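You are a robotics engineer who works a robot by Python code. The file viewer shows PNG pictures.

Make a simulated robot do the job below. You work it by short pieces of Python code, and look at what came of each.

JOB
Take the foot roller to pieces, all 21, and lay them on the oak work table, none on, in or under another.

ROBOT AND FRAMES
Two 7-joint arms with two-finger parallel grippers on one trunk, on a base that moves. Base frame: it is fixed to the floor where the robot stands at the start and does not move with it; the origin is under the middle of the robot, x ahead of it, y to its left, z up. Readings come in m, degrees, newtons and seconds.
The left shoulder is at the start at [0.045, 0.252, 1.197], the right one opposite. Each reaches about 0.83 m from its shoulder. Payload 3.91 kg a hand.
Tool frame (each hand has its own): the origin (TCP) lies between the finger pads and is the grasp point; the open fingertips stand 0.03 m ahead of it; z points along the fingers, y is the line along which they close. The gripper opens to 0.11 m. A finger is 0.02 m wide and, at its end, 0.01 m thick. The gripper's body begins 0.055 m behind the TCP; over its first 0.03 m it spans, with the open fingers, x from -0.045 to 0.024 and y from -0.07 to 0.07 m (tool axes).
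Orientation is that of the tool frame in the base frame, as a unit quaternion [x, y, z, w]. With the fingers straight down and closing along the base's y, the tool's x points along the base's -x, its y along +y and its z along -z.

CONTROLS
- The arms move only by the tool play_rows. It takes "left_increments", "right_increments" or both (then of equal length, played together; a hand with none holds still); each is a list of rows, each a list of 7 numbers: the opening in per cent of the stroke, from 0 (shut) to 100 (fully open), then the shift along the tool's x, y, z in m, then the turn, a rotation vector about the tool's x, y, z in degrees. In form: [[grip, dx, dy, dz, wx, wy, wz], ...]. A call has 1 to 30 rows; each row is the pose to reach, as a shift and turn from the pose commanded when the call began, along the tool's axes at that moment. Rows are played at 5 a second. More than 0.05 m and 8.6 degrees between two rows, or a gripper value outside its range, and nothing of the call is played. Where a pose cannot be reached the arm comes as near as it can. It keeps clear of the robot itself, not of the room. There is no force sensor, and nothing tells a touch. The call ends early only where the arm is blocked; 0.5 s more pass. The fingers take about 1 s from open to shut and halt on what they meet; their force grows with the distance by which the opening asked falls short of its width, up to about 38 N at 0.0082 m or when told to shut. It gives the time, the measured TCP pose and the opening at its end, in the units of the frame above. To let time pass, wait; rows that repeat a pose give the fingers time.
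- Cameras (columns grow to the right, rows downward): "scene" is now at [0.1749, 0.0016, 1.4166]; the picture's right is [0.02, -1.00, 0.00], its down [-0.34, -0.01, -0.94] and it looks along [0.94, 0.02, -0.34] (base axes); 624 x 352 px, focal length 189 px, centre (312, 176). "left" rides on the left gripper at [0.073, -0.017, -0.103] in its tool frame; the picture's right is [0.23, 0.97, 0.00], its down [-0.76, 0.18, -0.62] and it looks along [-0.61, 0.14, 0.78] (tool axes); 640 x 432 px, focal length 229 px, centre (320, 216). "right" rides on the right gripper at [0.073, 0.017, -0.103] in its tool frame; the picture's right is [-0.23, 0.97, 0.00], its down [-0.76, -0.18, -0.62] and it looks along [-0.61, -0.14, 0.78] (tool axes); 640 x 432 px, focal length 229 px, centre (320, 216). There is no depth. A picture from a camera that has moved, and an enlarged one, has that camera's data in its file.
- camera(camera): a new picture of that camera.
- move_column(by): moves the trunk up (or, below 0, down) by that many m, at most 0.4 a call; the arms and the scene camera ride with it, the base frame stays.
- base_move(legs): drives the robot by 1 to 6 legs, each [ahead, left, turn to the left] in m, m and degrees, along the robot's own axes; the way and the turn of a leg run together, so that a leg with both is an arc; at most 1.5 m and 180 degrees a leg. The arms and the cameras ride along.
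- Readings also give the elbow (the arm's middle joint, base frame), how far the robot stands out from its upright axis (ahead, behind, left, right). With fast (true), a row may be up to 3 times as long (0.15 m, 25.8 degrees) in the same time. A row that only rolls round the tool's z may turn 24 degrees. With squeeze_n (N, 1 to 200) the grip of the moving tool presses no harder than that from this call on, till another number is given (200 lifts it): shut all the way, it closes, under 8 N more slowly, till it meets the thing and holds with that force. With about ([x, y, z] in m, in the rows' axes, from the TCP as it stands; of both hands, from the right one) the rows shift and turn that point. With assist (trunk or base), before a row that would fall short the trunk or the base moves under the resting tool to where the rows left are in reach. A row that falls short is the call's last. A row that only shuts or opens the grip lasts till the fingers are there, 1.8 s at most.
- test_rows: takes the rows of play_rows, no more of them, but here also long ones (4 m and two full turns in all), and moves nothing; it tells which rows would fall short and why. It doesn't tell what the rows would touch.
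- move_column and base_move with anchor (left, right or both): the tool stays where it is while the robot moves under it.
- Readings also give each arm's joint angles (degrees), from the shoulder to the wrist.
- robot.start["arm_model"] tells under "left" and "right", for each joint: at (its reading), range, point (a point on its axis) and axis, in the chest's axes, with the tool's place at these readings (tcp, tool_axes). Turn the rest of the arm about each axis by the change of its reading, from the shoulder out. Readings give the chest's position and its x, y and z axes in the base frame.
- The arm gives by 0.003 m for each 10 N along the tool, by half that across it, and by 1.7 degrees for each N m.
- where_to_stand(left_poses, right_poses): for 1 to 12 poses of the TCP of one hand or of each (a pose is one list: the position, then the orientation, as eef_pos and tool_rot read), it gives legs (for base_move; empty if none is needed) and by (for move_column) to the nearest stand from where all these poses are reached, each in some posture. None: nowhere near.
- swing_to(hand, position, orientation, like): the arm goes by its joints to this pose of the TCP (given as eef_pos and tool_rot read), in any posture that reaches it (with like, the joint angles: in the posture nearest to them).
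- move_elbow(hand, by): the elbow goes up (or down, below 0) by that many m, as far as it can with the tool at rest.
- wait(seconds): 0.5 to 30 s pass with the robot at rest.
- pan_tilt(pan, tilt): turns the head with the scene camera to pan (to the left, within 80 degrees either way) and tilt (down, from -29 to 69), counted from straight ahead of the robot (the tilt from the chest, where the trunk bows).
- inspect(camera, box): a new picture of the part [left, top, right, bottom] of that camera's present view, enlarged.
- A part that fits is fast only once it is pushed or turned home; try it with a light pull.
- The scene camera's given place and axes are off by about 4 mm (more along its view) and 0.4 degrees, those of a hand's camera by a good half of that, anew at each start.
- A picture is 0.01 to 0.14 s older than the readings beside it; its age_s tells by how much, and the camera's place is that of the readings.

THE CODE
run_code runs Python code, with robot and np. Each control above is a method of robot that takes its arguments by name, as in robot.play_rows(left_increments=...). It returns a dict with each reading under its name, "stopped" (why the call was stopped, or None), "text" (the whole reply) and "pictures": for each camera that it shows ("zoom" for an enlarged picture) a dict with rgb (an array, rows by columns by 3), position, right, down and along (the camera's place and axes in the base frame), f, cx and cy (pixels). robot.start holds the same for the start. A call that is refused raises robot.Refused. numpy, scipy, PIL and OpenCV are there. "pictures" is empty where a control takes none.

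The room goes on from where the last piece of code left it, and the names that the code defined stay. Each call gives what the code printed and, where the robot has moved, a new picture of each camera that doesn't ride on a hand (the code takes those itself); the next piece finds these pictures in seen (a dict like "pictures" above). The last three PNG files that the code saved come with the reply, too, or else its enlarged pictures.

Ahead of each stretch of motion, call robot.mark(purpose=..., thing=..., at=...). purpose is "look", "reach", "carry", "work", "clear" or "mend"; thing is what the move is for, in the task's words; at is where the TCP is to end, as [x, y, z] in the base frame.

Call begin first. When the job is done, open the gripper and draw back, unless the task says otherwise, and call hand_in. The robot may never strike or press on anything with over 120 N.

Request:
begin()

```text
The code runs in /workdir/runs/start0.
clock: 0.0
left_eef_pos: [0.3183, 0.1787, 1.3766]
left_tool_rot: [0.001, 1.0, 0.0, -0.001]
left_opening: 0.1101
left_joint angles: [160.0, 37.5, -85.5, 98.1, -41.7, 115.2, -106.3]
left_elbow: [0.2236, 0.4301, 1.414]
right_eef_pos: [0.2881, -0.0739, 1.3274]
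right_tool_rot: [0.0, 1.0, 0.001, 0.0]
right_opening: 0.1105
right_joint angles: [139.7, 20.4, -62.2, 104.4, -49.4, 115.2, -79.4]
right_elbow: [0.3177, -0.3421, 1.3698]
trunk travel left (down, up): [-0.454, 0.06]
robot x, y, heading: [-0.0009, -0.001, -0.2]
stands out: [0.389, 0.28, 0.499, 0.412]
chest position: [0.0259, -0.0003, 1.2037]
chest axes: [[0.9401, 0.0, -0.3409], [0.0, 1.0, 0.0], [0.3409, 0.0, 0.9401]]
head pan, tilt: [1.0, 20.1]
at 0 s; pictures: scene
```

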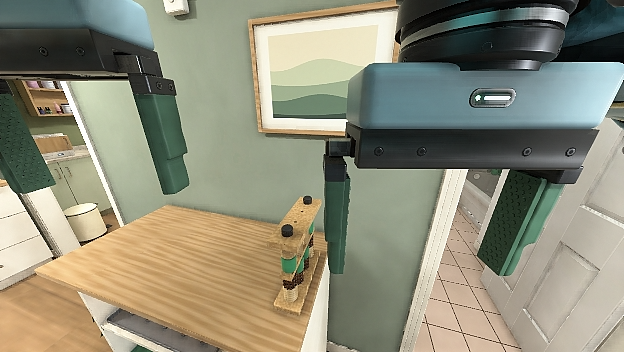

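```python
from PIL import Image
print(robot.start.keys())
print(robot.start['arm_model'])
r=robot.inspect(camera='scene',box=[240,180,360,330])
print(r['text'])
Image.fromarray(r['pictures']['zoom']['rgb']).save('z.png')
for c in ['left','right']:
    r=robot.camera(camera=c)
    print(r['text'])
    Image.fromarray(r['pictures'][c]['rgb']).save(c+'.png')
```

```text
dict_keys(['stopped', 'text', 'clock', 'left_eef_pos', 'left_tool_rot', 'left_opening', 'left_joint angles', 'left_elbow', 'right_eef_pos', 'right_tool_rot', 'right_opening', 'right_joint angles', 'right_elbow', 'trunk travel left (down, up)', 'robot x, y, heading', 'stands out', 'chest position', 'chest axes', 'head pan, tilt', 'pictures', 'arm_model'])
{'left': {'at': [160.04, 37.54, -85.48, 98.14, -41.75, 115.16, -106.3], 'range': [[-66.0, 170.0], [-23.0, 147.0], [-147.0, 147.0], [2.0, 144.0], [-164.0, 164.0], [-115.0, 115.0], [-172.0, 172.0]], 'point': [[0.02, 0.182, 0.0], [0.02, 0.252, 0.0], [0.047, 0.3128, 0.0744], [0.1141, 0.4311, 0.2659], [0.1319, 0.3604, 0.3384], [0.1515, 0.179, 0.44], [0.1703, 0.1789, 0.3883]], 'axis': [[0.0, -1.0, 0.0], [-0.9399, 0.0, 0.3414], [-0.2707, -0.6094, -0.7452], [0.9534, -0.0624, -0.2953], [-0.0937, 0.8687, -0.4863], [0.9023, 0.2806, 0.3273], [-0.341, 0.0001, 0.9401]], 'slides': [False, False, False, False, False, False, False], 'tcp': [0.2163, 0.1789, 0.2614], 'tool_axes': [[-0.9401, 0.0001, -0.341], [0.0001, 1.0, 0.0], [0.341, -0.0001, -0.9401]]}, 'right': {'at': [139.72, 20.38, -62.19, 104.36, -49.38, 115.15, -79.4], 'range': [[-66.0, 170.0], [-23.0, 147.0], [-147.0, 147.0], [2.0, 144.0], [-164.0, 164.0], [-115.0, 115.0], [-172.0, 172.0]], 'point': [[0.02, -0.182, 0.0], [0.02, -0.252, 0.0], [0.0805, -0.2868, 0.0714], [0.217, -0.343, 0.2541], [0.2037, -0.2595, 0.3125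], [0.1406, -0.0737, 0.3841], [0.1594, -0.0737, 0.3324]], 'axis': [[0.0, -1.0, 0.0], [0.7629, 0.0, -0.6465], [0.6061, -0.3483, 0.7151], [-0.7798, -0.4373, 0.4479], [-0.3022, 0.8896, 0.3424], [-0.9238, -0.1847, -0.3353], [0.3412, -0.0001, -0.94]], 'slides': [False, False, False, False, False, False, False], 'tcp': [0.2054, -0.0737, 0.2055], 'tool_axes': [[-0.94, -0.0008, -0.3412], [-0.0007, 1.0, -0.0004], [0.3412, -0.0001, -0.94]]}}
2.35 times; it has an f, cx and cy of its own
taken
taken
at 0 s; pictures: z.png, left.png, right.png
```

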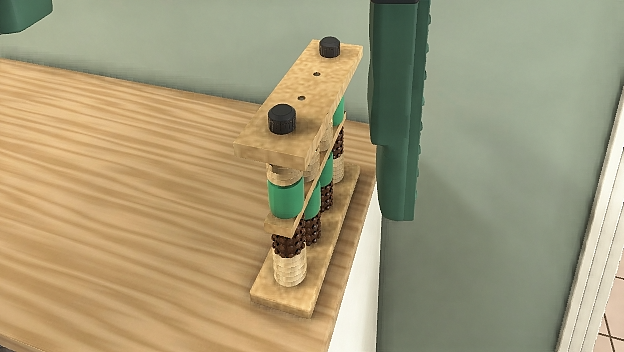

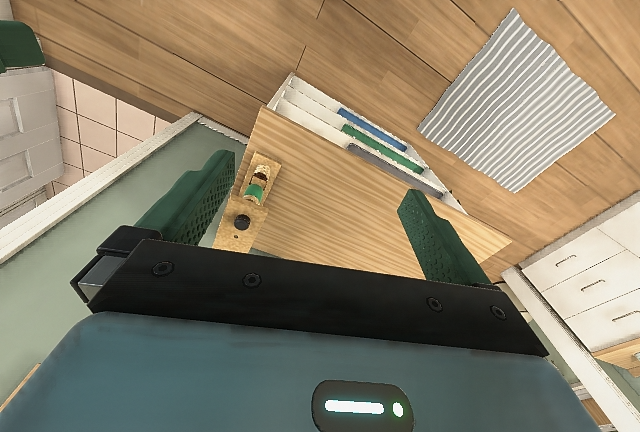

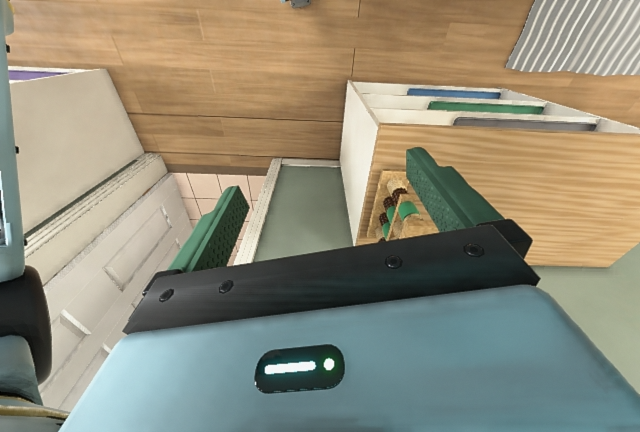

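```python
import pickle
P={}
def zoom(cam,box,name):
    r=robot.inspect(camera=cam,box=box)
    p=r['pictures']['zoom']; P[name]=p
    Image.fromarray(p['rgb']).save(name+'.png')
    print(name,r['text'],{k:np.round(v,4) for k,v in p.items() if k!='rgb'}, p['rgb'].shape)
    return p
zoom('scene',[250,190,354,250],'s1')
zoom('scene',[250,255,354,320],'s2')
zoom('left',[195,140,305,260],'l1')
P['s0']=robot.start['pictures']['scene']
print({k:np.round(v,4) for k,v in P['s0'].items() if k!='rgb'})
```

```text
s1 5.87 times; it has an f, cx and cy of its own {'position': array([0.1749, 0.0016, 1.4166]), 'right': array([ 0.0166, -0.9999,  0.    ]), 'down': array([-0.3428, -0.0057, -0.9394]), 'along': array([ 0.9392,  0.0156, -0.3429]), 'f': np.float64(1107.3), 'cx': np.float64(370.7), 'cy': np.float64(-82.1), 'age_s': np.float64(0.086)} (352, 624, 3)
s2 5.42 times; it has an f, cx and cy of its own {'position': array([0.1749, 0.0016, 1.4166]), 'right': array([ 0.0166, -0.9999,  0.    ]), 'down': array([-0.3428, -0.0057, -0.9394]), 'along': array([ 0.9392,  0.0156, -0.3429]), 'f': np.float64(1022.1), 'cx': np.float64(366.2), 'cy': np.float64(-427.8), 'age_s': np.float64(0.086)} (352, 624, 3)
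l1 3.60 times; it has an f, cx and cy of its own {'position': array([0.246 , 0.1612, 1.4783]), 'right': array([-0.2258,  0.9742,  0.0013]), 'down': array([0.762 , 0.1757, 0.6233]), 'along': array([ 0.607 ,  0.1417, -0.782 ]), 'f': np.float64(823.7), 'cx': np.float64(572.0), 'cy': np.float64(273.6), 'age_s': np.float64(0.105)} (432, 640, 3)
{'position': array([0.1749, 0.0016, 1.4166]), 'right': array([ 0.0166, -0.9999,  0.    ]), 'down': array([-0.3428, -0.0057, -0.9394]), 'along': array([ 0.9392,  0.0156, -0.3429]), 'f': np.float64(188.7), 'cx': np.float64(312.0), 'cy': np.float64(176.0), 'age_s': np.float64(0.086)}
at 0 s; pictures: s1.png, s2.png, l1.png
```

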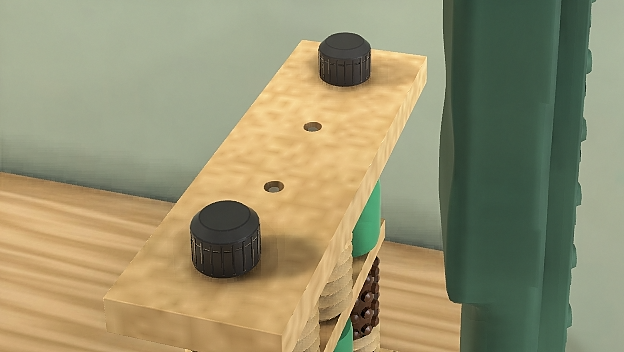

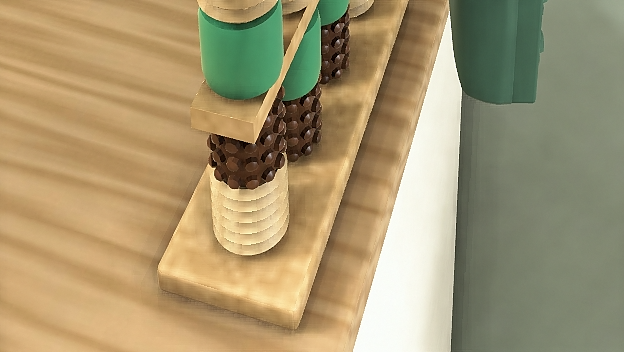

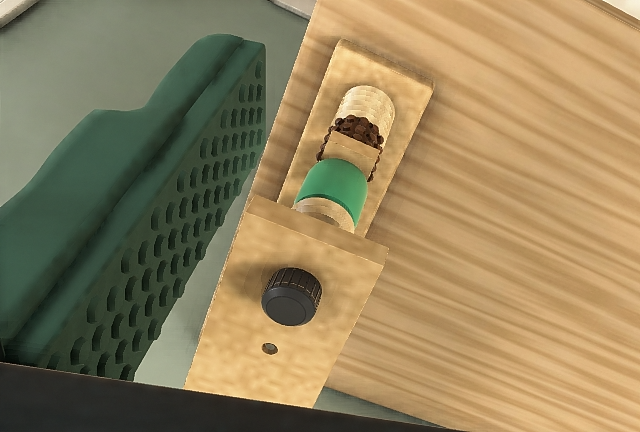

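```python
from scipy.spatial.transform import Rotation as Rot
np.set_printoptions(precision=4,suppress=True,linewidth=160)
def ray(p,u,v):
    d=np.array(p['along'])+np.array(p['right'])*(u-p['cx'])/p['f']+np.array(p['down'])*(v-p['cy'])/p['f']
    return np.array(p['position']),d/np.linalg.norm(d)
def tri(*obs):
    A=np.zeros((3,3));b=np.zeros(3);R=[]
    for p,u,v in obs:
        o,d=ray(P[p] if isinstance(p,str) else p,u,v);M=np.eye(3)-np.outer(d,d);A+=M;b+=M@o;R.append((o,M))
    x=np.linalg.solve(A,b)
    return x,[round(float(np.linalg.norm(M@(x-o))),4) for o,M in R]
def onz(p,u,v,z):
    o,d=ray(P[p] if isinstance(p,str) else p,u,v);return o+d*(z-o[2])/d[2]
def proj(p,x):
    p=P[p] if isinstance(p,str) else p
    d=np.array(x)-p['position'];w=d@p['along']
    return np.array([p['cx']+p['f']*(d@p['right'])/w,p['cy']+p['f']*(d@p['down'])/w])
print('knob top',tri(('s1',224,215),('l1',289,307)))
print('hole2',tri(('s1',274,187),('l1',269,348)))
print('topplate near left top',tri(('s1',104,298),('l1',385,266)))
print('topplate near right top',tri(('s1',283,336),('l1',248,212)))
print('base near left top',tri(('s2',159,267),('l1',433,90)))
print('base near right top',tri(('s2',299,305),('l1',339,44)))
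zoom('right',[350,110,450,250],'r1')
zoom('scene',[20,180,340,352],'s3')
zoom('scene',[265,215,335,300],'s4')
```

```text
knob top (array([0.5794, 0.0735, 1.1289]), [0.0028, 0.0028])
hole2 (array([0.6364, 0.0573, 1.1065]), [0.0015, 0.0015])
topplate near left top (array([0.5573, 0.1217, 1.1037]), [0.0016, 0.0016])
topplate near right top (array([0.5383, 0.0442, 1.1012]), [0.0016, 0.0016])
base near left top (array([0.5568, 0.1198, 0.88  ]), [0.0022, 0.0022])
base near right top (array([0.5365, 0.0443, 0.8799]), [0.0039, 0.0039])
r1 3.09 times; it has an f, cx and cy of its own {'position': array([ 0.2187, -0.0565,  1.4313]), 'right': array([ 0.2271,  0.9738, -0.0015]), 'down': array([ 0.7618, -0.1766,  0.6234]), 'along': array([ 0.6068, -0.1428, -0.782 ]), 'f': np.float64(706.0), 'cx': np.float64(73.1), 'cy': np.float64(327.1), 'age_s': np.float64(0.089)} (432, 640, 3)
s3 1.95 times; it has an f, cx and cy of its own {'position': array([0.1749, 0.0016, 1.4166]), 'right': array([ 0.0166, -0.9999,  0.    ]), 'down': array([-0.3428, -0.0057, -0.9394]), 'along': array([ 0.9392,  0.0156, -0.3429]), 'f': np.float64(368.0), 'cx': np.float64(569.4), 'cy': np.float64(8.8), 'age_s': np.float64(0.086)} (352, 624, 3)
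s4 4.14 times; it has an f, cx and cy of its own {'position': array([0.1749, 0.0016, 1.4166]), 'right': array([ 0.0166, -0.9999,  0.    ]), 'down': array([-0.3428, -0.0057, -0.9394]), 'along': array([ 0.9392,  0.0156, -0.3429]), 'f': np.float64(781.6), 'cx': np.float64(361.7), 'cy': np.float64(-161.5), 'age_s': np.float64(0.086)} (352, 624, 3)
at 0 s; pictures: r1.png, s3.png, s4.png
```

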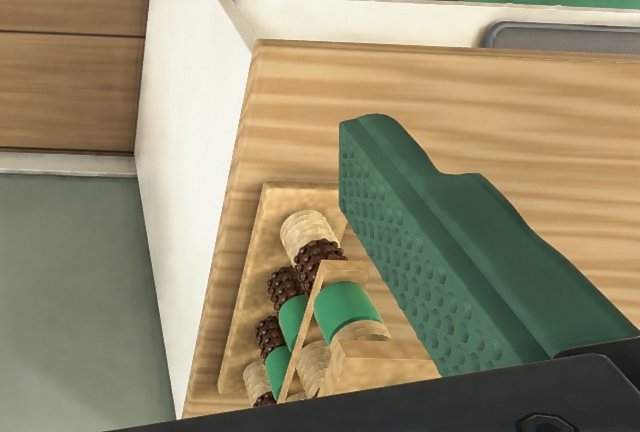

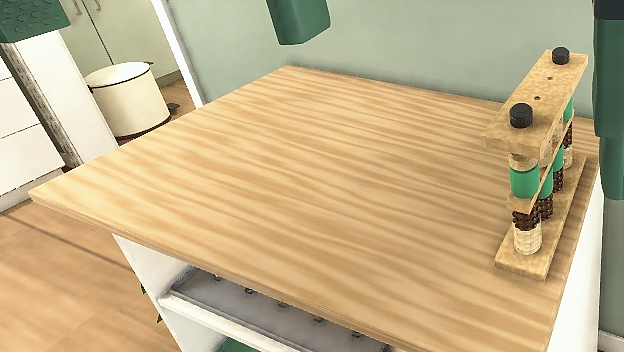

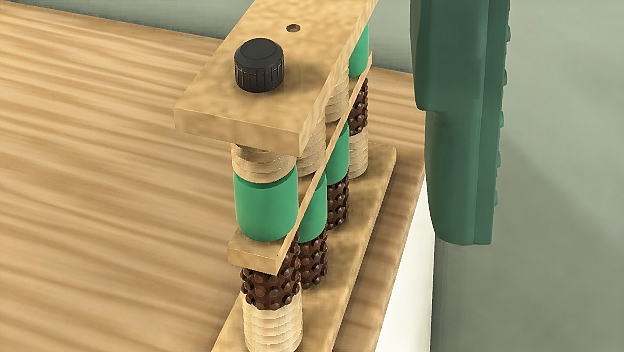

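```python
print('base near right top',tri(('s2',299,305),('l1',339,44),('r1',263,183)))
print('base far right top',tri(('s4',396,149),('r1',218,390)))
print('divider near right top',tri(('s2',260,122),('r1',321,268)))
print('top near right top',tri(('s1',283,336),('l1',248,212),('r1',343,360)))
P['l0']=robot.camera(camera='left')['pictures']['left'];P['r0']=robot.camera(camera='right')['pictures']['right']
print('table near left',tri(('s3',29,191),('l0',513,242)))
print('table near right',tri(('r1',256,43),('l0',261,108)))
for z in [0.855,0.865]:
  print(z,[onz('s3',*q,z) for q in [(29,191),(287,66),(598,122),(544,352),(410,352)]], onz('r1',256,43,z),onz('l0',261,108,z),onz('l0',513,242,z))
for q in [(104,298),(283,336),(302,40),(427,56),(274,187),(313,127)]:
    print(q,onz('s1',*q,1.105))
for q in [(224,215),(345,40)]:
    print(q,onz('s1',*q,1.13))
```

```text
base near right top (array([0.5406, 0.0424, 0.8685]), [0.0063, 0.0028, 0.005])
base far right top (array([ 0.7529, -0.0232,  0.8975]), [0.0042, 0.0042])
divider near right top (array([0.5481, 0.0578, 0.9932]), [0.0026, 0.0026])
top near right top (array([0.5421, 0.0431, 1.0972]), [0.0021, 0.002, 0.0014])
table near left (array([0.677 , 1.0018, 0.8711]), [0.0009, 0.0009])
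table near right (array([0.4263, 0.047 , 0.8379]), [0.0014, 0.0014])
0.855 [array([0.6928, 1.031 , 0.855 ]), array([1.1779, 0.8999, 0.855 ]), array([ 0.9171, -0.0552,  0.855 ]), array([0.4598, 0.0381, 0.855 ]), array([0.457 , 0.2059, 0.855 ])] [0.419  0.0442 0.855 ] [0.4229 0.0498 0.855 ] [0.6876 1.0245 0.855 ]
0.865 [array([0.6836, 1.0127, 0.865 ]), array([1.16  , 0.8839, 0.865 ]), array([ 0.9039, -0.0542,  0.865 ]), array([0.4547, 0.0375, 0.865 ]), array([0.452 , 0.2022, 0.865 ])] [0.4155 0.0425 0.865 ] [0.4201 0.0516 0.865 ] [0.6806 1.0106 0.865 ]
(104, 298) [0.5578 0.1208 1.105 ]
(283, 336) [0.536 0.043 1.105]
(302, 40) [0.8033 0.0553 1.105 ]
(427, 56) [ 0.7826 -0.0227  1.105 ]
(274, 187) [0.641 0.057 1.105]
(313, 127) [0.6981 0.0415 1.105 ]
(224, 215) [0.582  0.0722 1.13  ]
(345, 40) [0.7533 0.0261 1.13  ]
at 0 s; pictures: none, as the robot has not moved
```

```python
AM=robot.start['arm_model']
def fk_chest(h,q,allpts=False):
    m=AM[h];R=np.eye(3);t=np.zeros(3);pts=[];axs=[]
    for i in range(7):
        a=np.array(m['axis'][i]);a=a/np.linalg.norm(a);p=np.array(m['point'][i])
        pts.append(R@p+t);axs.append(R@a)
        Ri=Rot.from_rotvec(a*np.radians(q[i]-m['at'][i])).as_matrix()
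        t=R@(p-Ri@p)+t;R=R@Ri
    x=R@np.array(m['tcp'])+t;Rt=R@np.array(m['tool_axes']).T
    return (x,Rt,np.array(pts),np.array(axs)) if allpts else (x,Rt)
S=robot.start
Cp=np.array(S['chest position']);CR=np.array(S['chest axes']).T
for h in ['left','right']:
    x,Rt,pts,axs=fk_chest(h,S[h+'_joint angles'],True)
    print(CR@x+Cp,Rot.from_matrix(CR@Rt).as_quat());print(pts@CR.T+Cp)
yaw=np.radians(-15);U=np.array([np.cos(yaw),np.sin(yaw),0]);V=np.array([-np.sin(yaw),np.cos(yaw),0]);Z=np.array([0,0,1.])
def toolR(az,tilt):
    # az: heading of the fingers (deg, base frame), tilt: below horizontal; camera on top
    a=np.radians(az);t=np.radians(tilt)
    z=np.array([np.cos(a)*np.cos(t),np.sin(a)*np.cos(t),-np.sin(t)])
    x=np.array([np.cos(a)*np.sin(t),np.sin(a)*np.sin(t),np.cos(t)])
    return np.column_stack([x,np.cross(z,x),z])
def pose(p,R): return [float(v) for v in p]+[float(v) for v in Rot.from_matrix(R).as_quat()]
k1=np.array([0.582,0.072,1.115]);k2=np.array([0.755,0.026,1.115])
L=[pose(k1,toolR(0,90)),pose(k2,toolR(0,90))]
print(robot.where_to_stand(left_poses=L)['text'])
print(robot.where_to_stand(right_poses=L)['text'])
L2=[pose([k[0],k[1],z],toolR(-105,25)) for k in (k1,k2) for z in (0.895,1.16)]
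print(robot.where_to_stand(left_poses=L2)['text'])
print(robot.where_to_stand(left_poses=L2+L)['text'])
print(robot.where_to_stand(left_poses=L2+L,right_poses=[pose([0.55,0.08,0.88],toolR(-15,35))])['text'])
```

```text
[0.3184 0.1785 1.3755] [ 0.0001  1.      0.0003 -0.0009]
[[0.0447 0.1817 1.1969]
 [0.0447 0.2517 1.1969]
 [0.0955 0.3124 1.2576]
 [0.2241 0.4306 1.4147]
 [0.2656 0.3599 1.4768]
 [0.3188 0.1785 1.5655]
 [0.3187 0.1784 1.5105]]
[ 0.2891 -0.0743  1.3267] [-0.0004  1.     -0.0006  0.0003]
[[ 0.0447 -0.1823  1.1969]
 [ 0.0447 -0.2523  1.1969]
 [ 0.1259 -0.2871  1.2433]
 [ 0.3166 -0.3434  1.3685]
 [ 0.324  -0.2599  1.4279]
 [ 0.289  -0.0741  1.5166]
 [ 0.2891 -0.0741  1.4616]]
legs: [[0.15, -0.15, 0.0], [0.0, 0.0, -15.0]]
by: 0.0
legs: [[0.15, 0.15, 0.0], [0.0, 0.0, 15.0]]
by: 0.0
legs: [[0.3, -0.225, 0.0]]
by: -0.1
legs: [[0.3, -0.225, 0.0]]
by: -0.1
legs: [[0.15, 0.15, 0.0], [0.0, 0.0, -30.0]]
by: -0.1
at 0 s; pictures: scene
```

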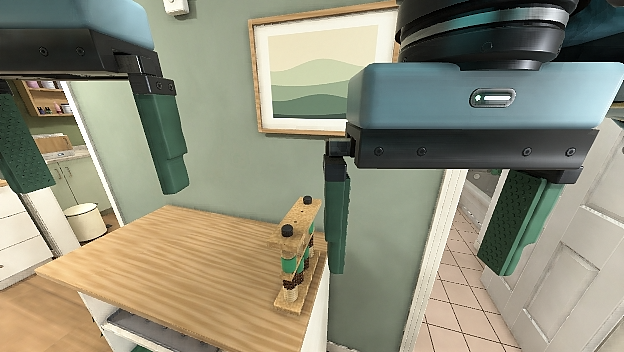

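```python
print(onz('r0',295,7,0.0),onz('r0',295,7,0.1),onz('r0',352,80,0.0),onz('r0',341,160,0.0),onz('r0',170,170,0.0),onz('r0',108,68,0.8))
from scipy.optimize import least_squares
def ik(h,p,R,Cp,CR,q0,wreg=0.0005):
    rg=np.array(AM[h]['range']);pc=CR.T@(np.array(p)-Cp);Rc=CR.T@R
    q=np.clip(np.array(q0,float),rg[:,0]+1,rg[:,1]-1)
    for it in range(120):
        x,Rt,pts,axs=fk_chest(h,q,True)
        e=np.r_[pc-x,0.2*Rot.from_matrix(Rc@Rt.T).as_rotvec()]
        if np.linalg.norm(e)<2e-4:break
        J=np.vstack([np.cross(axs,x-pts).T,0.2*axs.T])
        free=np.ones(7,bool)
        for k in range(3):
            Jf=J*free
            dq=Jf.T@np.linalg.solve(Jf@Jf.T+1e-4*np.eye(6),e)
            qn=q+np.degrees(dq)
            bad=((qn<rg[:,0])&(q<=rg[:,0]+1e-6))|((qn>rg[:,1])&(q>=rg[:,1]-1e-6))
            if not (bad&free).any():break
            free&=~bad
        dq=np.degrees(dq);m=np.abs(dq).max()
        if m>15:dq*=15/m
        q=np.clip(q+dq,rg[:,0],rg[:,1])
    return q,np.linalg.norm(e),pts@CR.T+Cp
def chest_at(x,y,hd,dz):
    Rz=Rot.from_euler('z',hd,degrees=True).as_matrix()
    return Rz@np.array([0.0259,0,1.2037+dz])+[x,y,0],Rz@CR
O=np.array([0.42,0.045,0])
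def T(u,v,z):return O+u*U+v*V+z*Z
def uv(p):d=np.array(p)-O;return np.array([d@U,d@V,d[2]])
print(uv(k1),uv(k2))
for (su,sv,hd,dz) in [(-0.3,0.0,-30,-0.1),(-0.3,0.1,-30,-0.1),(-0.32,0.05,-35,-0.05),(-0.3,0.05,-15,-0.1)]:
    b=T(su,sv,0);c=chest_at(b[0],b[1],hd,dz);print(su,sv,hd,dz)
    for nm,p,R in [('k1',k1,toolR(0,90)),('k2',k2,toolR(0,90))]+[('r',[k[0],k[1],z],toolR(-100,25)) for k in (k1,k2) for z in (0.895,1.16)]:
        q,e,pts=ik('left',p,R,*c,S['left_joint angles'] if nm!='r' else [70,30,-40,60,0,60,0])
        print('  ',nm,np.round(q),round(e,4),uv(pts[3]),round(np.linalg.norm(pts[5]-pts[1]),3))
    q,e,pts=ik('right',[0.55,0.08,0.88],toolR(-15,35),*c,[70,30,-40,60,0,0,0]);print('   R',np.round(q),round(e,4),uv(pts[3]))
zoom('right',[240,0,400,110],'tmp')
```

```text
[ 0.0981 -0.1496  0.    ] [ 0.1065 -0.1431  0.1   ] [0.4493 0.0656 0.    ] [ 0.8943 -0.0721  0.    ] [ 0.7    -1.2341  0.    ] [ 0.1673 -0.5529  0.8   ]
[0.1495 0.068  1.115 ] [0.3285 0.0684 1.115 ]
-0.3 0.0 -30 -0.1
   k1 [ 117.   28.  -55.  135.  -67.  115. -172.] 0.224 [0.134  0.2831 1.1513] 0.299
   k2 [ 170.   32. -147.  127. -146.   27. -172.] 0.2552 [0.0089 0.2852 1.3588] 0.38
   r [ 54.  70. -50. 125. -72.  31. -44.] 0.0 [-0.0245  0.5033  0.9969] 0.348
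   r [ 97.  68. -47. 124. -62.  55. -13.] 0.0001 [0.0272 0.4841 1.0853] 0.356
   r [ 73.  50. -53.  83. -59.  52. -64.] 0.0001 [0.0585 0.414  0.9708] 0.52
   r [104.  50. -54.  81. -59.  68. -39.] 0.0001 [0.0968 0.4005 1.0899] 0.525
   R [ 94. -12. -99. 104.  19. -99. -82.] 0.0001 [-0.0018 -0.2386  1.0028]
-0.3 0.1 -30 -0.1
   k1 [ 117.   17.  -59.  124.  -76.  115. -172.] 0.22 [0.1382 0.3203 1.1493] 0.353
   k2 [ 123.   31.  -76.  102.  -83.  105. -172.] 0.3418 [0.1357 0.3958 1.1165] 0.454
   r [  74.   55.  -71.  123. -100.   27.  -14.] 0.0 [0.0463 0.5354 0.9802] 0.36
   r [111.  53. -64. 121. -76.  47.   1.] 0.0 [0.0854 0.5177 1.1156] 0.368
   r [ 80.  40. -62.  80. -65.  44. -56.] 0.0001 [0.0923 0.4553 0.9713] 0.528
   r [109.  39. -62.  79. -63.  60. -33.] 0.0 [0.1235 0.4426 1.1057] 0.533
   R [  98.    5. -101.  119.   20.  -97.  -80.] 0.0 [-0.0069 -0.2376  1.0228]
-0.32 0.05 -35 -0.05
   k1 [ 116.   28.  -66.  136.  -78.  115. -172.] 0.2161 [0.1383 0.2925 1.1938] 0.294
   k2 [ 170.   17. -147.  123. -121.   34. -172.] 0.2494 [0.0195 0.3545 1.392 ] 0.321
   r [ 54.  67. -57. 121. -80.  23. -42.] 0.0001 [0.0038 0.5144 1.0269] 0.37
   r [ 93.  70. -52. 127. -71.  47. -10.] 0.0 [0.041  0.5102 1.1248] 0.341
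   r [ 69.  48. -54.  78. -58.  47. -69.] 0.0001 [0.0678 0.4249 1.003 ] 0.534
   r [ 99.  52. -56.  84. -61.  61. -39.] 0.0 [0.1016 0.429  1.1193] 0.515
   R [  90.   -7. -103.  102.   13.  -89.  -84.] 0.0 [-0.0543 -0.2384  1.0272]
-0.3 0.05 -15 -0.1
   k1 [ 110.   10.  -56.  127.  -86.  115. -172.] 0.2623 [0.0637 0.3142 1.1954] 0.386
   k2 [ 143.   -2. -147.   41. -164.  -79. -148.] 0.1531 [0.0375 0.276  1.2557] 0.62
   r [ 75.  41. -67. 111. -82.  38. -37.] 0.0 [-0.0294  0.5     0.9507] 0.413
   r [109.  39. -63. 109. -66.  52. -15.] 0.0001 [0.0195 0.4919 1.1045] 0.42
   r [ 86.  20. -66.  60. -59.  56. -69.] 0.0 [0.0446 0.3915 0.9799] 0.585
   r [112.  19. -63.  58. -57.  68. -48.] 0.0 [0.0678 0.3838 1.1209] 0.59
   R [  96.    8. -100.  122.   20. -109.  -73.] 0.0 [ 0.0671 -0.2215  1.0111]
tmp 3.93 times; it has an f, cx and cy of its own {'position': array([ 0.2187, -0.0565,  1.4313]), 'right': array([ 0.2271,  0.9738, -0.0015]), 'down': array([ 0.7618, -0.1766,  0.6234]), 'along': array([ 0.6068, -0.1428, -0.782 ]), 'f': np.float64(898.6), 'cx': np.float64(320.0), 'cy': np.float64(848.3), 'age_s': np.float64(0.089)} (432, 640, 3)
at 0 s; pictures: tmp.png
```

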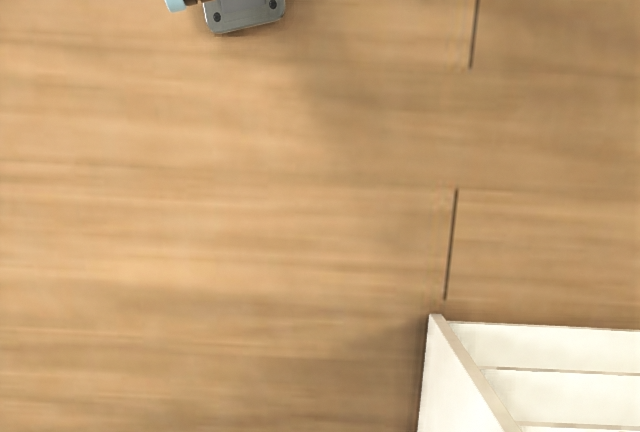

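```python
ST={}
def upd(r):
    global ST
    ST={k:v for k,v in r.items() if k!='pictures'}
    if r.get('stopped'):print('STOPPED',r['stopped'])
    return r
upd(robot.start)
robot.mark(purpose='reach',thing='foot roller',at=[0.47,0.13,1.377])
# one arc: way along the robot's own axes, integrated over the turn
th=np.radians(-30);goal=np.array([0.101,0.130])
M=np.array([[np.sin(th),-(1-np.cos(th))],[1-np.cos(th),np.sin(th)]])/th
leg=np.linalg.solve(M,goal);print(leg)
r=upd(robot.base_move(legs=[[float(leg[0]),float(leg[1]),-30.0]]));print(r['text'])
r=upd(robot.pan_tilt(pan=30,tilt=45));print(r['text'])
```

```text
[0.0646 0.1535]
clock: 2.1
left_eef_pos: [0.4649, 0.1244, 1.3775]
left_tool_rot: [0.259, 0.966, 0.0, 0.0]
left_opening: 0.1101
left_joint angles: [160.0, 37.5, -85.5, 98.1, -41.7, 115.2, -106.3]
left_elbow: [0.5103, 0.3888, 1.4142]
right_eef_pos: [0.3125, -0.0797, 1.3278]
right_tool_rot: [0.259, 0.966, 0.0, 0.0]
right_opening: 0.1105
right_joint angles: [139.7, 20.4, -62.2, 104.4, -49.4, 115.2, -79.4]
right_elbow: [0.2045, -0.326, 1.372]
trunk travel left (down, up): [-0.454, 0.06]
robot x, y, heading: [0.0987, 0.1283, -29.9]
stands out: [0.389, 0.28, 0.498, 0.413]
chest position: [0.1221, 0.1167, 1.2036]
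chest axes: [[0.8146, -0.4697, -0.3402], [0.4996, 0.8662, 0.0004], [0.2945, -0.1704, 0.9403]]
head pan, tilt: [0.9, 20.0]
clock: 3.2
left_eef_pos: [0.4666, 0.1255, 1.3756]
left_tool_rot: [0.259, 0.966, 0.0, 0.0]
left_opening: 0.1101
left_joint angles: [160.0, 37.5, -85.5, 98.1, -41.7, 115.2, -106.3]
left_elbow: [0.5141, 0.3898, 1.4162]
right_eef_pos: [0.3153, -0.0778, 1.328]
right_tool_rot: [0.259, 0.966, 0.001, 0.0]
right_opening: 0.1105
right_joint angles: [139.7, 20.4, -62.2, 104.4, -49.4, 115.2, -79.4]
right_elbow: [0.2045, -0.326, 1.372]
trunk travel left (down, up): [-0.454, 0.06]
robot x, y, heading: [0.099, 0.1286, -29.9]
stands out: [0.389, 0.28, 0.499, 0.413]
chest position: [0.1229, 0.1169, 1.2053]
chest axes: [[0.8142, -0.47, -0.3408], [0.5, 0.866, 0.0], [0.2952, -0.1704, 0.9401]]
head pan, tilt: [2.6, 21.5]
cut short: leg 1
at 3 s; pictures: scene
```

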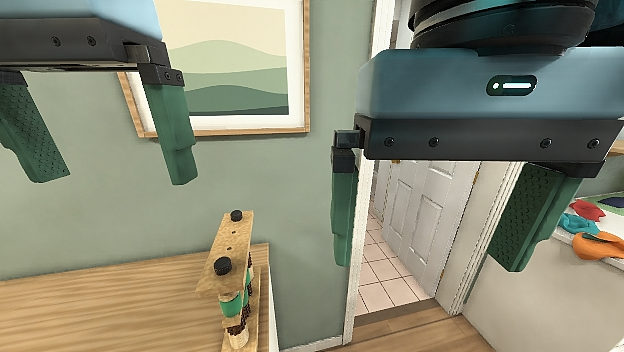

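```python
print(r['stopped'],r.keys())
zoom('scene',[180,200,284,290],'a1')
zoom('scene',[185,275,289,352],'a2')
for c in ['left']:
    p=robot.camera(camera=c)['pictures'][c];P['a_'+c]=p;Image.fromarray(p['rgb']).save(c+'.png')
```

```text
None dict_keys(['stopped', 'text', 'clock', 'left_eef_pos', 'left_tool_rot', 'left_opening', 'left_joint angles', 'left_elbow', 'right_eef_pos', 'right_tool_rot', 'right_opening', 'right_joint angles', 'right_elbow', 'trunk travel left (down, up)', 'robot x, y, heading', 'stands out', 'chest position', 'chest axes', 'head pan, tilt', 'cut short', 'pictures'])
a1 3.91 times; it has an f, cx and cy of its own {'position': array([0.2543, 0.0464, 1.4142]), 'right': array([-0.4603, -0.8878,  0.    ]), 'down': array([-0.3252,  0.1687, -0.9305]), 'along': array([ 0.826 , -0.4283, -0.3664]), 'f': np.float64(738.2), 'cx': np.float64(624.9), 'cy': np.float64(-93.9), 'age_s': np.float64(0.103)} (352, 624, 3)
a2 4.57 times; it has an f, cx and cy of its own {'position': array([0.2543, 0.0464, 1.4142]), 'right': array([-0.4603, -0.8878,  0.    ]), 'down': array([-0.3252,  0.1687, -0.9305]), 'along': array([ 0.826 , -0.4283, -0.3664]), 'f': np.float64(862.8), 'cx': np.float64(654.9), 'cy': np.float64(-452.6), 'age_s': np.float64(0.103)} (352, 624, 3)
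at 3 s; pictures: a1.png, a2.png, left.png
```

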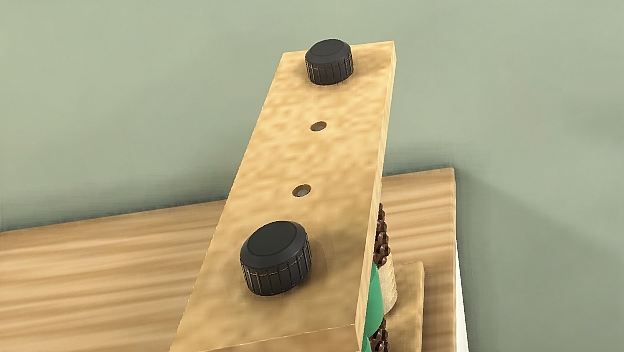

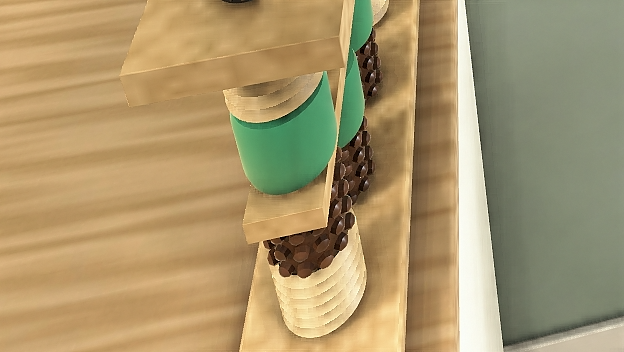

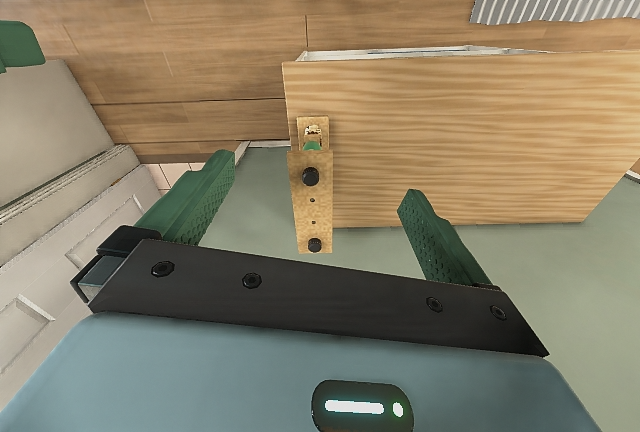

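```python
zoom('left',[260,105,367,177],'a3')
zoom('left',[255,165,385,260],'a4')
p=robot.camera(camera='right')['pictures']['right'];P['a_right']=p;Image.fromarray(p['rgb']).save('right.png')
```

```text
a3 5.98 times; it has an f, cx and cy of its own {'position': array([0.3947, 0.1462, 1.479 ]), 'right': array([ 0.2901,  0.957 , -0.0003]), 'down': array([ 0.7487, -0.2268,  0.623 ]), 'along': array([ 0.5961, -0.1809, -0.7823]), 'f': np.float64(1368.6), 'cx': np.float64(358.9), 'cy': np.float64(664.6), 'age_s': np.float64(0.088)} (432, 640, 3)
a4 4.55 times; it has an f, cx and cy of its own {'position': array([0.3947, 0.1462, 1.479 ]), 'right': array([ 0.2901,  0.957 , -0.0003]), 'down': array([ 0.7487, -0.2268,  0.623 ]), 'along': array([ 0.5961, -0.1809, -0.7823]), 'f': np.float64(1040.5), 'cx': np.float64(320.0), 'cy': np.float64(231.9), 'age_s': np.float64(0.088)} (432, 640, 3)
at 3 s; pictures: a3.png, a4.png, right.png
```

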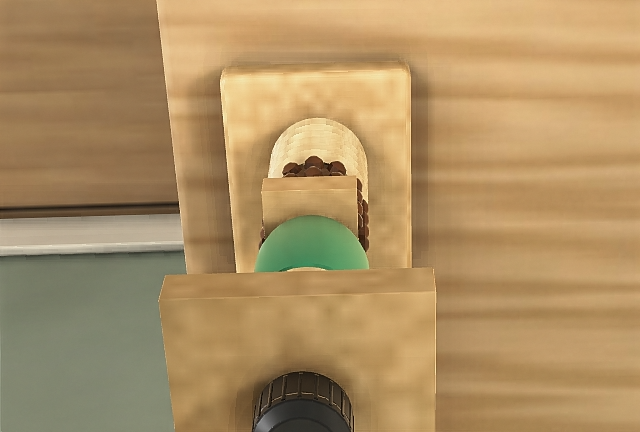

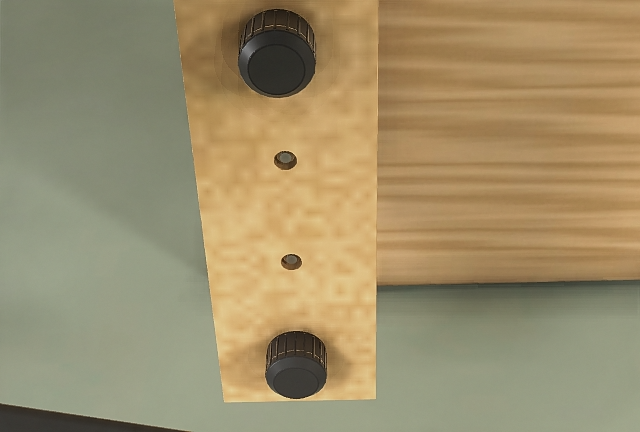

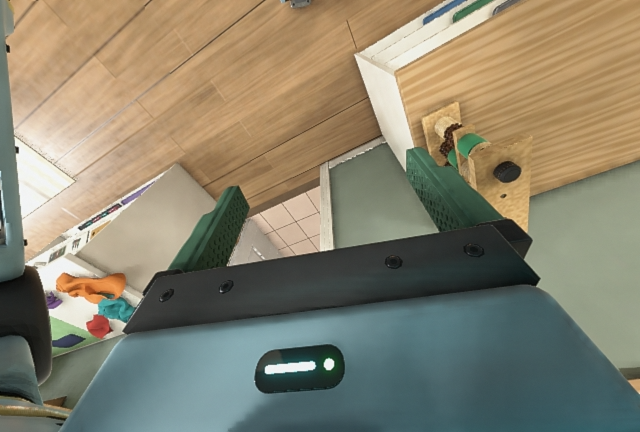

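```python
zoom('right',[410,90,550,210],'a5')
CAM={n:'scene' for n in ['s0','s1','s2','s3','s4','a1','a2']}
CAM.update({n:'left' for n in ['l0','l1','a3','a4','a_left']});CAM.update({n:'right' for n in ['r0','r1','a5','a_right']})
OBS={
's1':dict(tNL=(104,298),tNR=(283,336),tFL=(302,40),tFR=(427,56),h2=(274,187),h3=(313,127),k1=(224,215),k2=(345,41)),
's2':dict(bNL=(159,267),bNR=(299,305),bNLb=(160,290),bNRb=(296,329),dNL=(191,108),dNR=(260,122),dNLb=(192,128),dNRb=(255,143)),
's4':dict(tNL=(174,108),tNR=(298,132),tNLb=(176,130),tNRb=(298,156),bFR=(396,149)),
'l1':dict(tNL=(385,266),tNR=(248,212),tNLb=(388,249),tNRb=(253,194),h2=(269,348),k1=(289,307),bNL=(433,90),bNR=(339,44)),
'r1':dict(bNR=(263,185),dNR=(321,268),tNR=(343,360),bFR=(218,390)),
'a1':dict(tFL=(283,53),tFR=(393,41),tNR=(356,324),h2=(301,191),h3=(318,126),k1=(272,238),k2=(328,48),bFR=(423,263)),
'a2':dict(tNL=(121,76),tNLb=(129,107),tNR=(340,38),tNRb=(346,67),dNL=(243,225),dNR=(329,208),dNLb=(248,243),dNRb=(328,227)),
'a3':dict(tNL=(436,291),tNR=(159,300),tNLb=(433,268),tNRb=(165,275),dNLb=(357,176),dNRb=(263,179),dNL=(357,189),dNR=(262,191),bNL=(411,69),bNR=(220,73)),
'a4':dict(tFL=(376,399),tFR=(224,402),h2=(285,160),h3=(291,262),k1=(277,70),k2=(296,377)),
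}
names=['x','y','yaw','zt','L','W','T','H','pitch','dL','dW','dT','dz','kh']
m0=np.array([0.668,0.049,-15,0.85,0.25,0.08,0.018,1.103,0.06,0.23,0.035,0.01,0.99,0.024])
def feats(m):
    d=dict(zip(names,m));a=np.radians(d['yaw']);u=np.array([np.cos(a),np.sin(a),0]);v=np.array([-np.sin(a),np.cos(a),0]);c=np.array([d['x'],d['y'],0])
    F={}
    for pre,L,W,zt,th in [('t',d['L'],d['W'],d['H'],d['T']),('b',d['L'],d['W'],d['zt']+d['T'],d['T']),('d',d['dL'],d['dW'],d['dz'],d['dT'])]:
        for n,su,sv in [('NL',-1,1),('NR',-1,-1),('FL',1,1),('FR',1,-1)]:
            F[pre+n]=c+u*su*L/2+v*sv*W/2+Z*zt;F[pre+n+'b']=F[pre+n]-Z*th
    for i in range(4):F['h%d'%(i+1)]=c+u*(i-1.5)*d['pitch']+Z*d['H']
    F['k1']=F['h1']+Z*d['kh'];F['k2']=F['h4']+Z*d['kh']
    return F
def corr(p,c):
    R=np.column_stack([p['right'],p['down'],p['along']]);Rn=R@Rot.from_rotvec(np.radians(c[3:])).as_matrix()
    q=dict(p);q['position']=np.array(p['position'])+R@c[:3];q['right'],q['down'],q['along']=Rn.T;return q
def fit():
    global MOD,CC
    def res(x):
        F=feats(x[:14]);cc=dict(scene=x[14:20],left=x[20:26],right=x[26:32]);r=[]
        for n,o in OBS.items():
            p=corr(P[n],cc[CAM[n]])
            for k,w in o.items():r+=list((proj(p,F[k])-w)/2.0)
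        r+=list(cc['scene']/[.003,.003,.005,.3,.3,.3])+list(cc['left']/[.0015,.0015,.0025,.17,.17,.17])+list(cc['right']/[.0015,.0015,.0025,.17,.17,.17])
        return np.array(r)
    s=least_squares(res,np.r_[m0,np.zeros(18)],loss='soft_l1',x_scale=np.r_[[.01,.01,1],[.01]*11,([.003]*3+[.3]*3)*3])
    sd=np.sqrt(np.diag(np.linalg.inv(s.jac.T@s.jac)))
    MOD=dict(zip(names,s.x[:14]));CC=dict(scene=s.x[14:20],left=s.x[20:26],right=s.x[26:32])
    print({n:(round(float(v),4),round(float(e),4)) for n,v,e in zip(names,s.x,sd)});print(CC);print('rms px',2*np.sqrt(np.mean(s.fun**2)))
    return feats(s.x[:14])
F=fit()
print({k:proj(corr(P['a5'],CC['right']),F[k]).round() for k in F})
```

```text
a5 3.60 times; it has an f, cx and cy of its own {'position': array([ 0.2596, -0.0275,  1.4299]), 'right': array([ 0.6843,  0.7293, -0.0001]), 'down': array([ 0.5701, -0.5349,  0.6236]), 'along': array([ 0.4547, -0.4267, -0.7817]), 'f': np.float64(823.7), 'cx': np.float64(-256.0), 'cy': np.float64(453.6), 'age_s': np.float64(0.106)} (432, 640, 3)
{'x': (0.6634, 0.0026), 'y': (0.0494, 0.0013), 'yaw': (-15.2516, 0.1819), 'zt': (0.8638, 0.0049), 'L': (0.248, 0.002), 'W': (0.0795, 0.0007), 'T': (0.0168, 0.0007), 'H': (1.1053, 0.003), 'pitch': (0.0574, 0.0006), 'dL': (0.2274, 0.0025), 'dW': (0.0346, 0.0007), 'dT': (0.013, 0.001), 'dz': (0.9902, 0.0039), 'kh': (0.0225, 0.0007)}
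{'scene': array([-0.0004, -0.0009,  0.0035, -0.5108,  0.    ,  0.1042]), 'left': array([-0.0001, -0.0007, -0.0011, -0.0467, -0.0343,  0.0714]), 'right': array([ 0.0019, -0.0003, -0.0011, -0.0545,  0.2569,  0.0278])}
rms px 1.5867381225897754
{'tNL': array([515., 167.]), 'tNLb': array([485., 153.]), 'tNR': array([299., 254.]), 'tNRb': array([279., 238.]), 'tFL': array([492., 555.]), 'tFLb': array([471., 534.]), 'tFR': array([338., 600.]), 'tFRb': array([322., 579.]), 'bNL': array([244.,  37.]), 'bNLb': array([232.,  31.]), 'bNR': array([112., 101.]), 'bNRb': array([103.,  93.]), 'bFL': array([286., 347.]), 'bFLb': array([275., 336.]), 'bFR': array([180., 387.]), 'bFRb': array([171., 375.]), 'dNL': array([302., 127.]), 'dNLb': array([289., 119.]), 'dNR': array([232., 158.]), 'dNRb': array([221., 150.]), 'dFL': array([333., 434.]), 'dFLb': array([322., 422.]), 'dFR': array([278., 453.]), 'dFRb': array([268., 441.]), 'h1': array([405., 286.]), 'h2': array([408., 383.]), 'h3': array([410., 465.]), 'h4': array([412., 536.]), 'k1': array([439., 311.]), 'k2': array([439., 566.])}
at 3 s; pictures: a5.png
```

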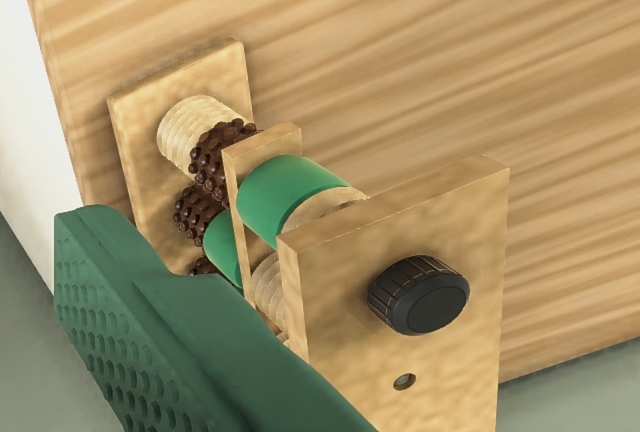

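```python
OBS['a5']=dict(tNL=(510,168),tNLb=(485,155),tNR=(297,253),tNRb=(277,236),bNL=(243,43),bNR=(107,101),dNL=(301,129),dNLb=(289,122),dNR=(232,159),dNRb=(221,151),h2=(405,381),k1=(438,309))
F=fit()
def frame():
    global U,V,C0,YAW
    YAW=MOD['yaw'];a=np.radians(YAW);U=np.array([np.cos(a),np.sin(a),0]);V=np.array([-np.sin(a),np.cos(a),0]);C0=np.array([MOD['x'],MOD['y'],0])
frame()
def W(u,v,z):return C0+u*U+v*V+z*Z      # roller frame: origin under the middle of the roller
def ruv(p):d=np.array(p)-C0;return np.array([d@U,d@V,d[2]])
def cur(h):return np.array(ST[h+'_eef_pos']),Rot.from_quat(ST[h+'_tool_rot']).as_matrix()
def chest():return np.array(ST['chest position']),np.array(ST['chest axes']).T
from scipy.spatial.transform import Slerp
def rows_from(p0,R0,poses):
    return [[float(g)]+[float(x) for x in R0.T@(p-p0)]+[float(x) for x in np.degrees(Rot.from_matrix(R0.T@R).as_rotvec())] for g,p,R in poses]
def lin(a,b,n):
    s=Slerp([0,1],Rot.from_matrix([a[2],b[2]]))
    return [(a[0]+(b[0]-a[0])*t,a[1]+(b[1]-a[1])*t,s(t).as_matrix()) for t in np.arange(1,n+1)/n]
print(ruv(cur('right')[0]),ruv(cur('left')[0]),ruv(chest()[0]))
for tilt in (35,45):
  Rh=toolR(YAW,tilt);ph=W(-0.13,0,0.885)
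  p0,R0=cur('right')
  print(np.degrees(Rot.from_matrix(R0.T@Rh).magnitude()))
  print(robot.test_rows(right_increments=rows_from(p0,R0,[(100,ph-Rh[:,2]*0.06,Rh),(100,ph,Rh)]))['text'])
  Rh2=Rh@Rot.from_euler('z',180,degrees=True).as_matrix()
  print(robot.test_rows(right_increments=rows_from(p0,R0,[(100,ph-Rh[:,2]*0.06,Rh2),(100,ph,Rh2)]))['text'])
  for R_ in (Rh,Rh2):
    for q0 in ([70,30,-40,60,0,0,0],[70,30,-40,60,0,60,-60],[70,30,-40,60,-60,60,100],ST['right_joint angles']):
      q,e,pts=ik('right',ph,R_,*chest(),q0);print('   R',np.round(q),round(e,4),ruv(pts[3]))
```

```text
{'x': (0.6636, 0.0026), 'y': (0.0494, 0.0013), 'yaw': (-15.3032, 0.1744), 'zt': (0.8626, 0.0047), 'L': (0.2481, 0.002), 'W': (0.0795, 0.0006), 'T': (0.0165, 0.0006), 'H': (1.1041, 0.0029), 'pitch': (0.0576, 0.0006), 'dL': (0.2277, 0.0022), 'dW': (0.0345, 0.0006), 'dT': (0.0129, 0.0009), 'dz': (0.9896, 0.0037), 'kh': (0.0227, 0.0007)}
{'scene': array([-0.0008,  0.0001,  0.0039, -0.4968,  0.0437,  0.1229]), 'left': array([ 0.    , -0.001 , -0.0004, -0.0398, -0.0387,  0.0995]), 'right': array([ 0.0008,  0.0003, -0.0025,  0.017 ,  0.2995,  0.0048])}
rms px 1.6367109224140963
[-0.3024 -0.2147  1.328 ] [-0.2101  0.0214  1.3756] [-0.5394 -0.0776  1.2053]
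166.90286824499157
every row is in reach
right hand would fall short: row 1 (row 1: the arm would meet the robot's body; short by 0.07 m and 9.0 degrees; another posture of the arm reaches the last pose; with assist the robot looks for a place from which the rows are in reach)
   R [  80.  -11. -103.   92.    6.  -90.  -84.] 0.0 [-0.2951 -0.3059  1.0338]
   R [ 71. -10. -95.  92.  -3. -90. -94.] 0.0001 [-0.3214 -0.3066  0.9942]
   R [  93.  -15. -114.   92. -162.   87.  109.] 0.0 [-0.2692 -0.291   1.0953]
   R [  91.  -15. -112.   92. -164.   87.  108.] 0.0 [-0.2717 -0.2938  1.0872]
   R [ 23. -23. -55.  92. -44. -68.  38.] 0.0 [-0.5136 -0.1872  0.9032]
   R [ 23. -23. -55.  92. -44. -68.  38.] 0.0001 [-0.5136 -0.1872  0.9032]
   R [  19.  -14.  -35.  100. -164.   45.  172.] 0.1307 [-0.5399 -0.235   0.8802]
   R [ 105.  -21. -123.   92. -151.   82.  -58.] 0.0 [-0.2601 -0.2625  1.1543]
166.36718720152393
every row is in reach
right hand would fall short: row 1 (row 1: the arm would meet the robot's body; short by 0.024 m and 2.0 degrees; another posture of the arm reaches the last pose; with assist the robot looks for a place from which the rows are in reach)
   R [  93.  -14. -108.   91.   28.  -84.  -78.] 0.0 [-0.2681 -0.2988  1.0965]
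   R [  86.  -12. -102.   91.   21.  -87.  -84.] 0.0001 [-0.2804 -0.3052  1.0629]
   R [  87.  -12. -103.   91. -158.   87.   97.] 0.0001 [-0.2783 -0.3045  1.0678]
   R [  88.  -12. -104.   91. -157.   87.   97.] 0.0 [-0.2772 -0.304   1.0705]
   R [ 31. -23. -56.  91. -33. -81.  38.] 0.0 [-0.4757 -0.1968  0.9105]
   R [ 31. -23. -56.  91. -33. -81.  38.] 0.0001 [-0.4756 -0.1968  0.9105]
   R [  23.  -17.  -32.   99. -164.   59.  172.] 0.1354 [-0.518  -0.2284  0.8861]
   R [ 105.  -19. -118.   91. -142.   77.  -66.] 0.0 [-0.2574 -0.2769  1.1556]
at 3 s; pictures: scene
```

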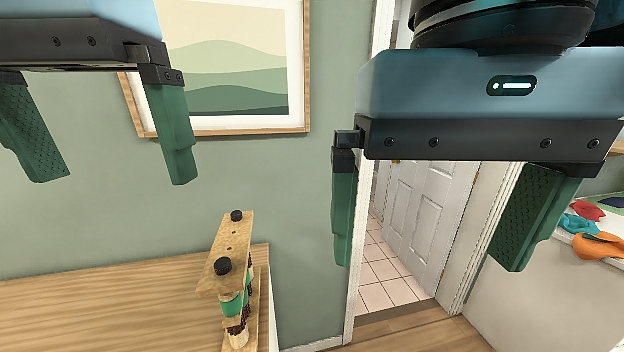

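```python
def smooth(n):
    t=np.arange(1,n+1)/n;return t
def bez(pts,t):
    pts=[np.array(p,float) for p in pts]
    while len(pts)>1:pts=[a*(1-t)+b*t for a,b in zip(pts[:-1],pts[1:])]
    return pts[0]
def curve(g0,g1,pts,R0,R1,n,ease=0.5):
    s=Slerp([0,1],Rot.from_matrix([R0,R1]));out=[]
    for t in np.arange(1,n+1)/n:
        te=(1-ease)*t+ease*(3*t*t-2*t**3)
        out.append((g0+(g1-g0)*min(1,t*1.3),bez(pts,te),s(te).as_matrix()))
    return out
def steps(p0,R0,poses):
    a=[(0,p0,R0)]+list(poses)
    return max(np.linalg.norm(y[1]-x[1]) for x,y in zip(a,a[1:])),max(np.degrees(Rot.from_matrix(x[2].T@y[2]).magnitude()) for x,y in zip(a,a[1:]))
def simq(h,poses,every=4):
    q=np.array(ST[h+'_joint angles'])
    for i,(g,p,R) in enumerate(poses):
        q,e,pts=ik(h,p,R,*chest(),q)
        if i%every==every-1 or i==len(poses)-1:print('  ',i,np.round(q),round(e,4),'elbow',ruv(pts[3]).round(2),'wrist',ruv(pts[5]).round(2),'tcp',ruv(p).round(2))
Rh=toolR(YAW,35);ph=W(-0.122,0,MOD['zt']+0.028)
pR,RR=cur('right');pL,RL=cur('left')
pre=ph-Rh[:,2]*0.07
pr=curve(100,100,[pR,W(-0.27,-0.2,1.08),W(-0.24,-0.03,0.99),pre],RR,Rh,24,0.3)
print(steps(pR,RR,pr));simq('right',pr)
k1=F['k1'];k2=F['k2']
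Rk=toolR(105,90)
pl=curve(100,55,[pL,k1+Z*0.17,k1+Z*0.06],RL,Rk,24,0.3)
print(steps(pL,RL,pl));simq('left',pl)
print(robot.test_rows(left_increments=rows_from(pL,RL,pl),right_increments=rows_from(pR,RR,pr))['text'])
```

```text
(np.float64(0.025854426527299534), np.float64(7.990185055304944))
   3 [131.  28. -69. 120. -59.  95. -59.] 0.0 elbow [-0.34 -0.52  1.32] wrist [-0.3  -0.23  1.42] tcp [-0.29 -0.2   1.23]
   7 [124.  30. -79. 133. -81.  75. -27.] 0.0 elbow [-0.34 -0.54  1.28] wrist [-0.31 -0.23  1.31] tcp [-0.27 -0.16  1.14]
   11 [ 114.   21.  -90.  138. -118.   70.   19.] 0.0 elbow [-0.3  -0.5   1.22] wrist [-0.33 -0.19  1.21] tcp [-0.25 -0.11  1.06]
   15 [  99.    8.  -97.  132. -149.   84.   55.] 0.0 elbow [-0.27 -0.42  1.13] wrist [-0.35 -0.12  1.13] tcp [-0.23 -0.06  1.  ]
   19 [  91.   -4. -102.  118. -164.   95.   81.] 0.0 elbow [-0.27 -0.35  1.08] wrist [-0.35 -0.05  1.07] tcp [-0.2  -0.02  0.96]
   23 [  91.  -14. -107.  104. -164.  100.  105.] 0.0001 elbow [-0.27 -0.3   1.09] wrist [-0.33  0.    1.04] tcp [-0.18 -0.    0.93]
(np.float64(0.011342494756109787), np.float64(2.153443421410204))
   3 [ 155.   38.  -86.   98.  -47.  114. -116.] 0.0001 elbow [-0.22  0.29  1.4 ] wrist [-0.18  0.02  1.54] tcp [-0.18  0.02  1.35]
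   7 [ 150.   38.  -86.   97.  -53.  112. -126.] 0.0002 elbow [-0.21  0.28  1.38] wrist [-0.15  0.01  1.51] tcp [-0.15  0.01  1.32]
   11 [ 145.   38.  -87.   98.  -58.  110. -137.] 0.0001 elbow [-0.19  0.28  1.36] wrist [-0.12  0.01  1.48] tcp [-0.12  0.01  1.29]
   15 [ 140.   39.  -87.   99.  -63.  107. -147.] 0.0001 elbow [-0.18  0.28  1.34] wrist [-0.1   0.    1.44] tcp [-0.1   0.    1.25]
   19 [ 136.   40.  -88.  101.  -66.  104. -154.] 0.0001 elbow [-0.17  0.28  1.32] wrist [-0.09  0.    1.41] tcp [-0.09  0.    1.22]
   23 [ 133.   41.  -89.  104.  -69.  102. -160.] 0.0001 elbow [-0.17  0.29  1.3 ] wrist [-0.09  0.    1.38] tcp [-0.09 -0.    1.19]
every row is in reach
at 3 s; pictures: scene
```

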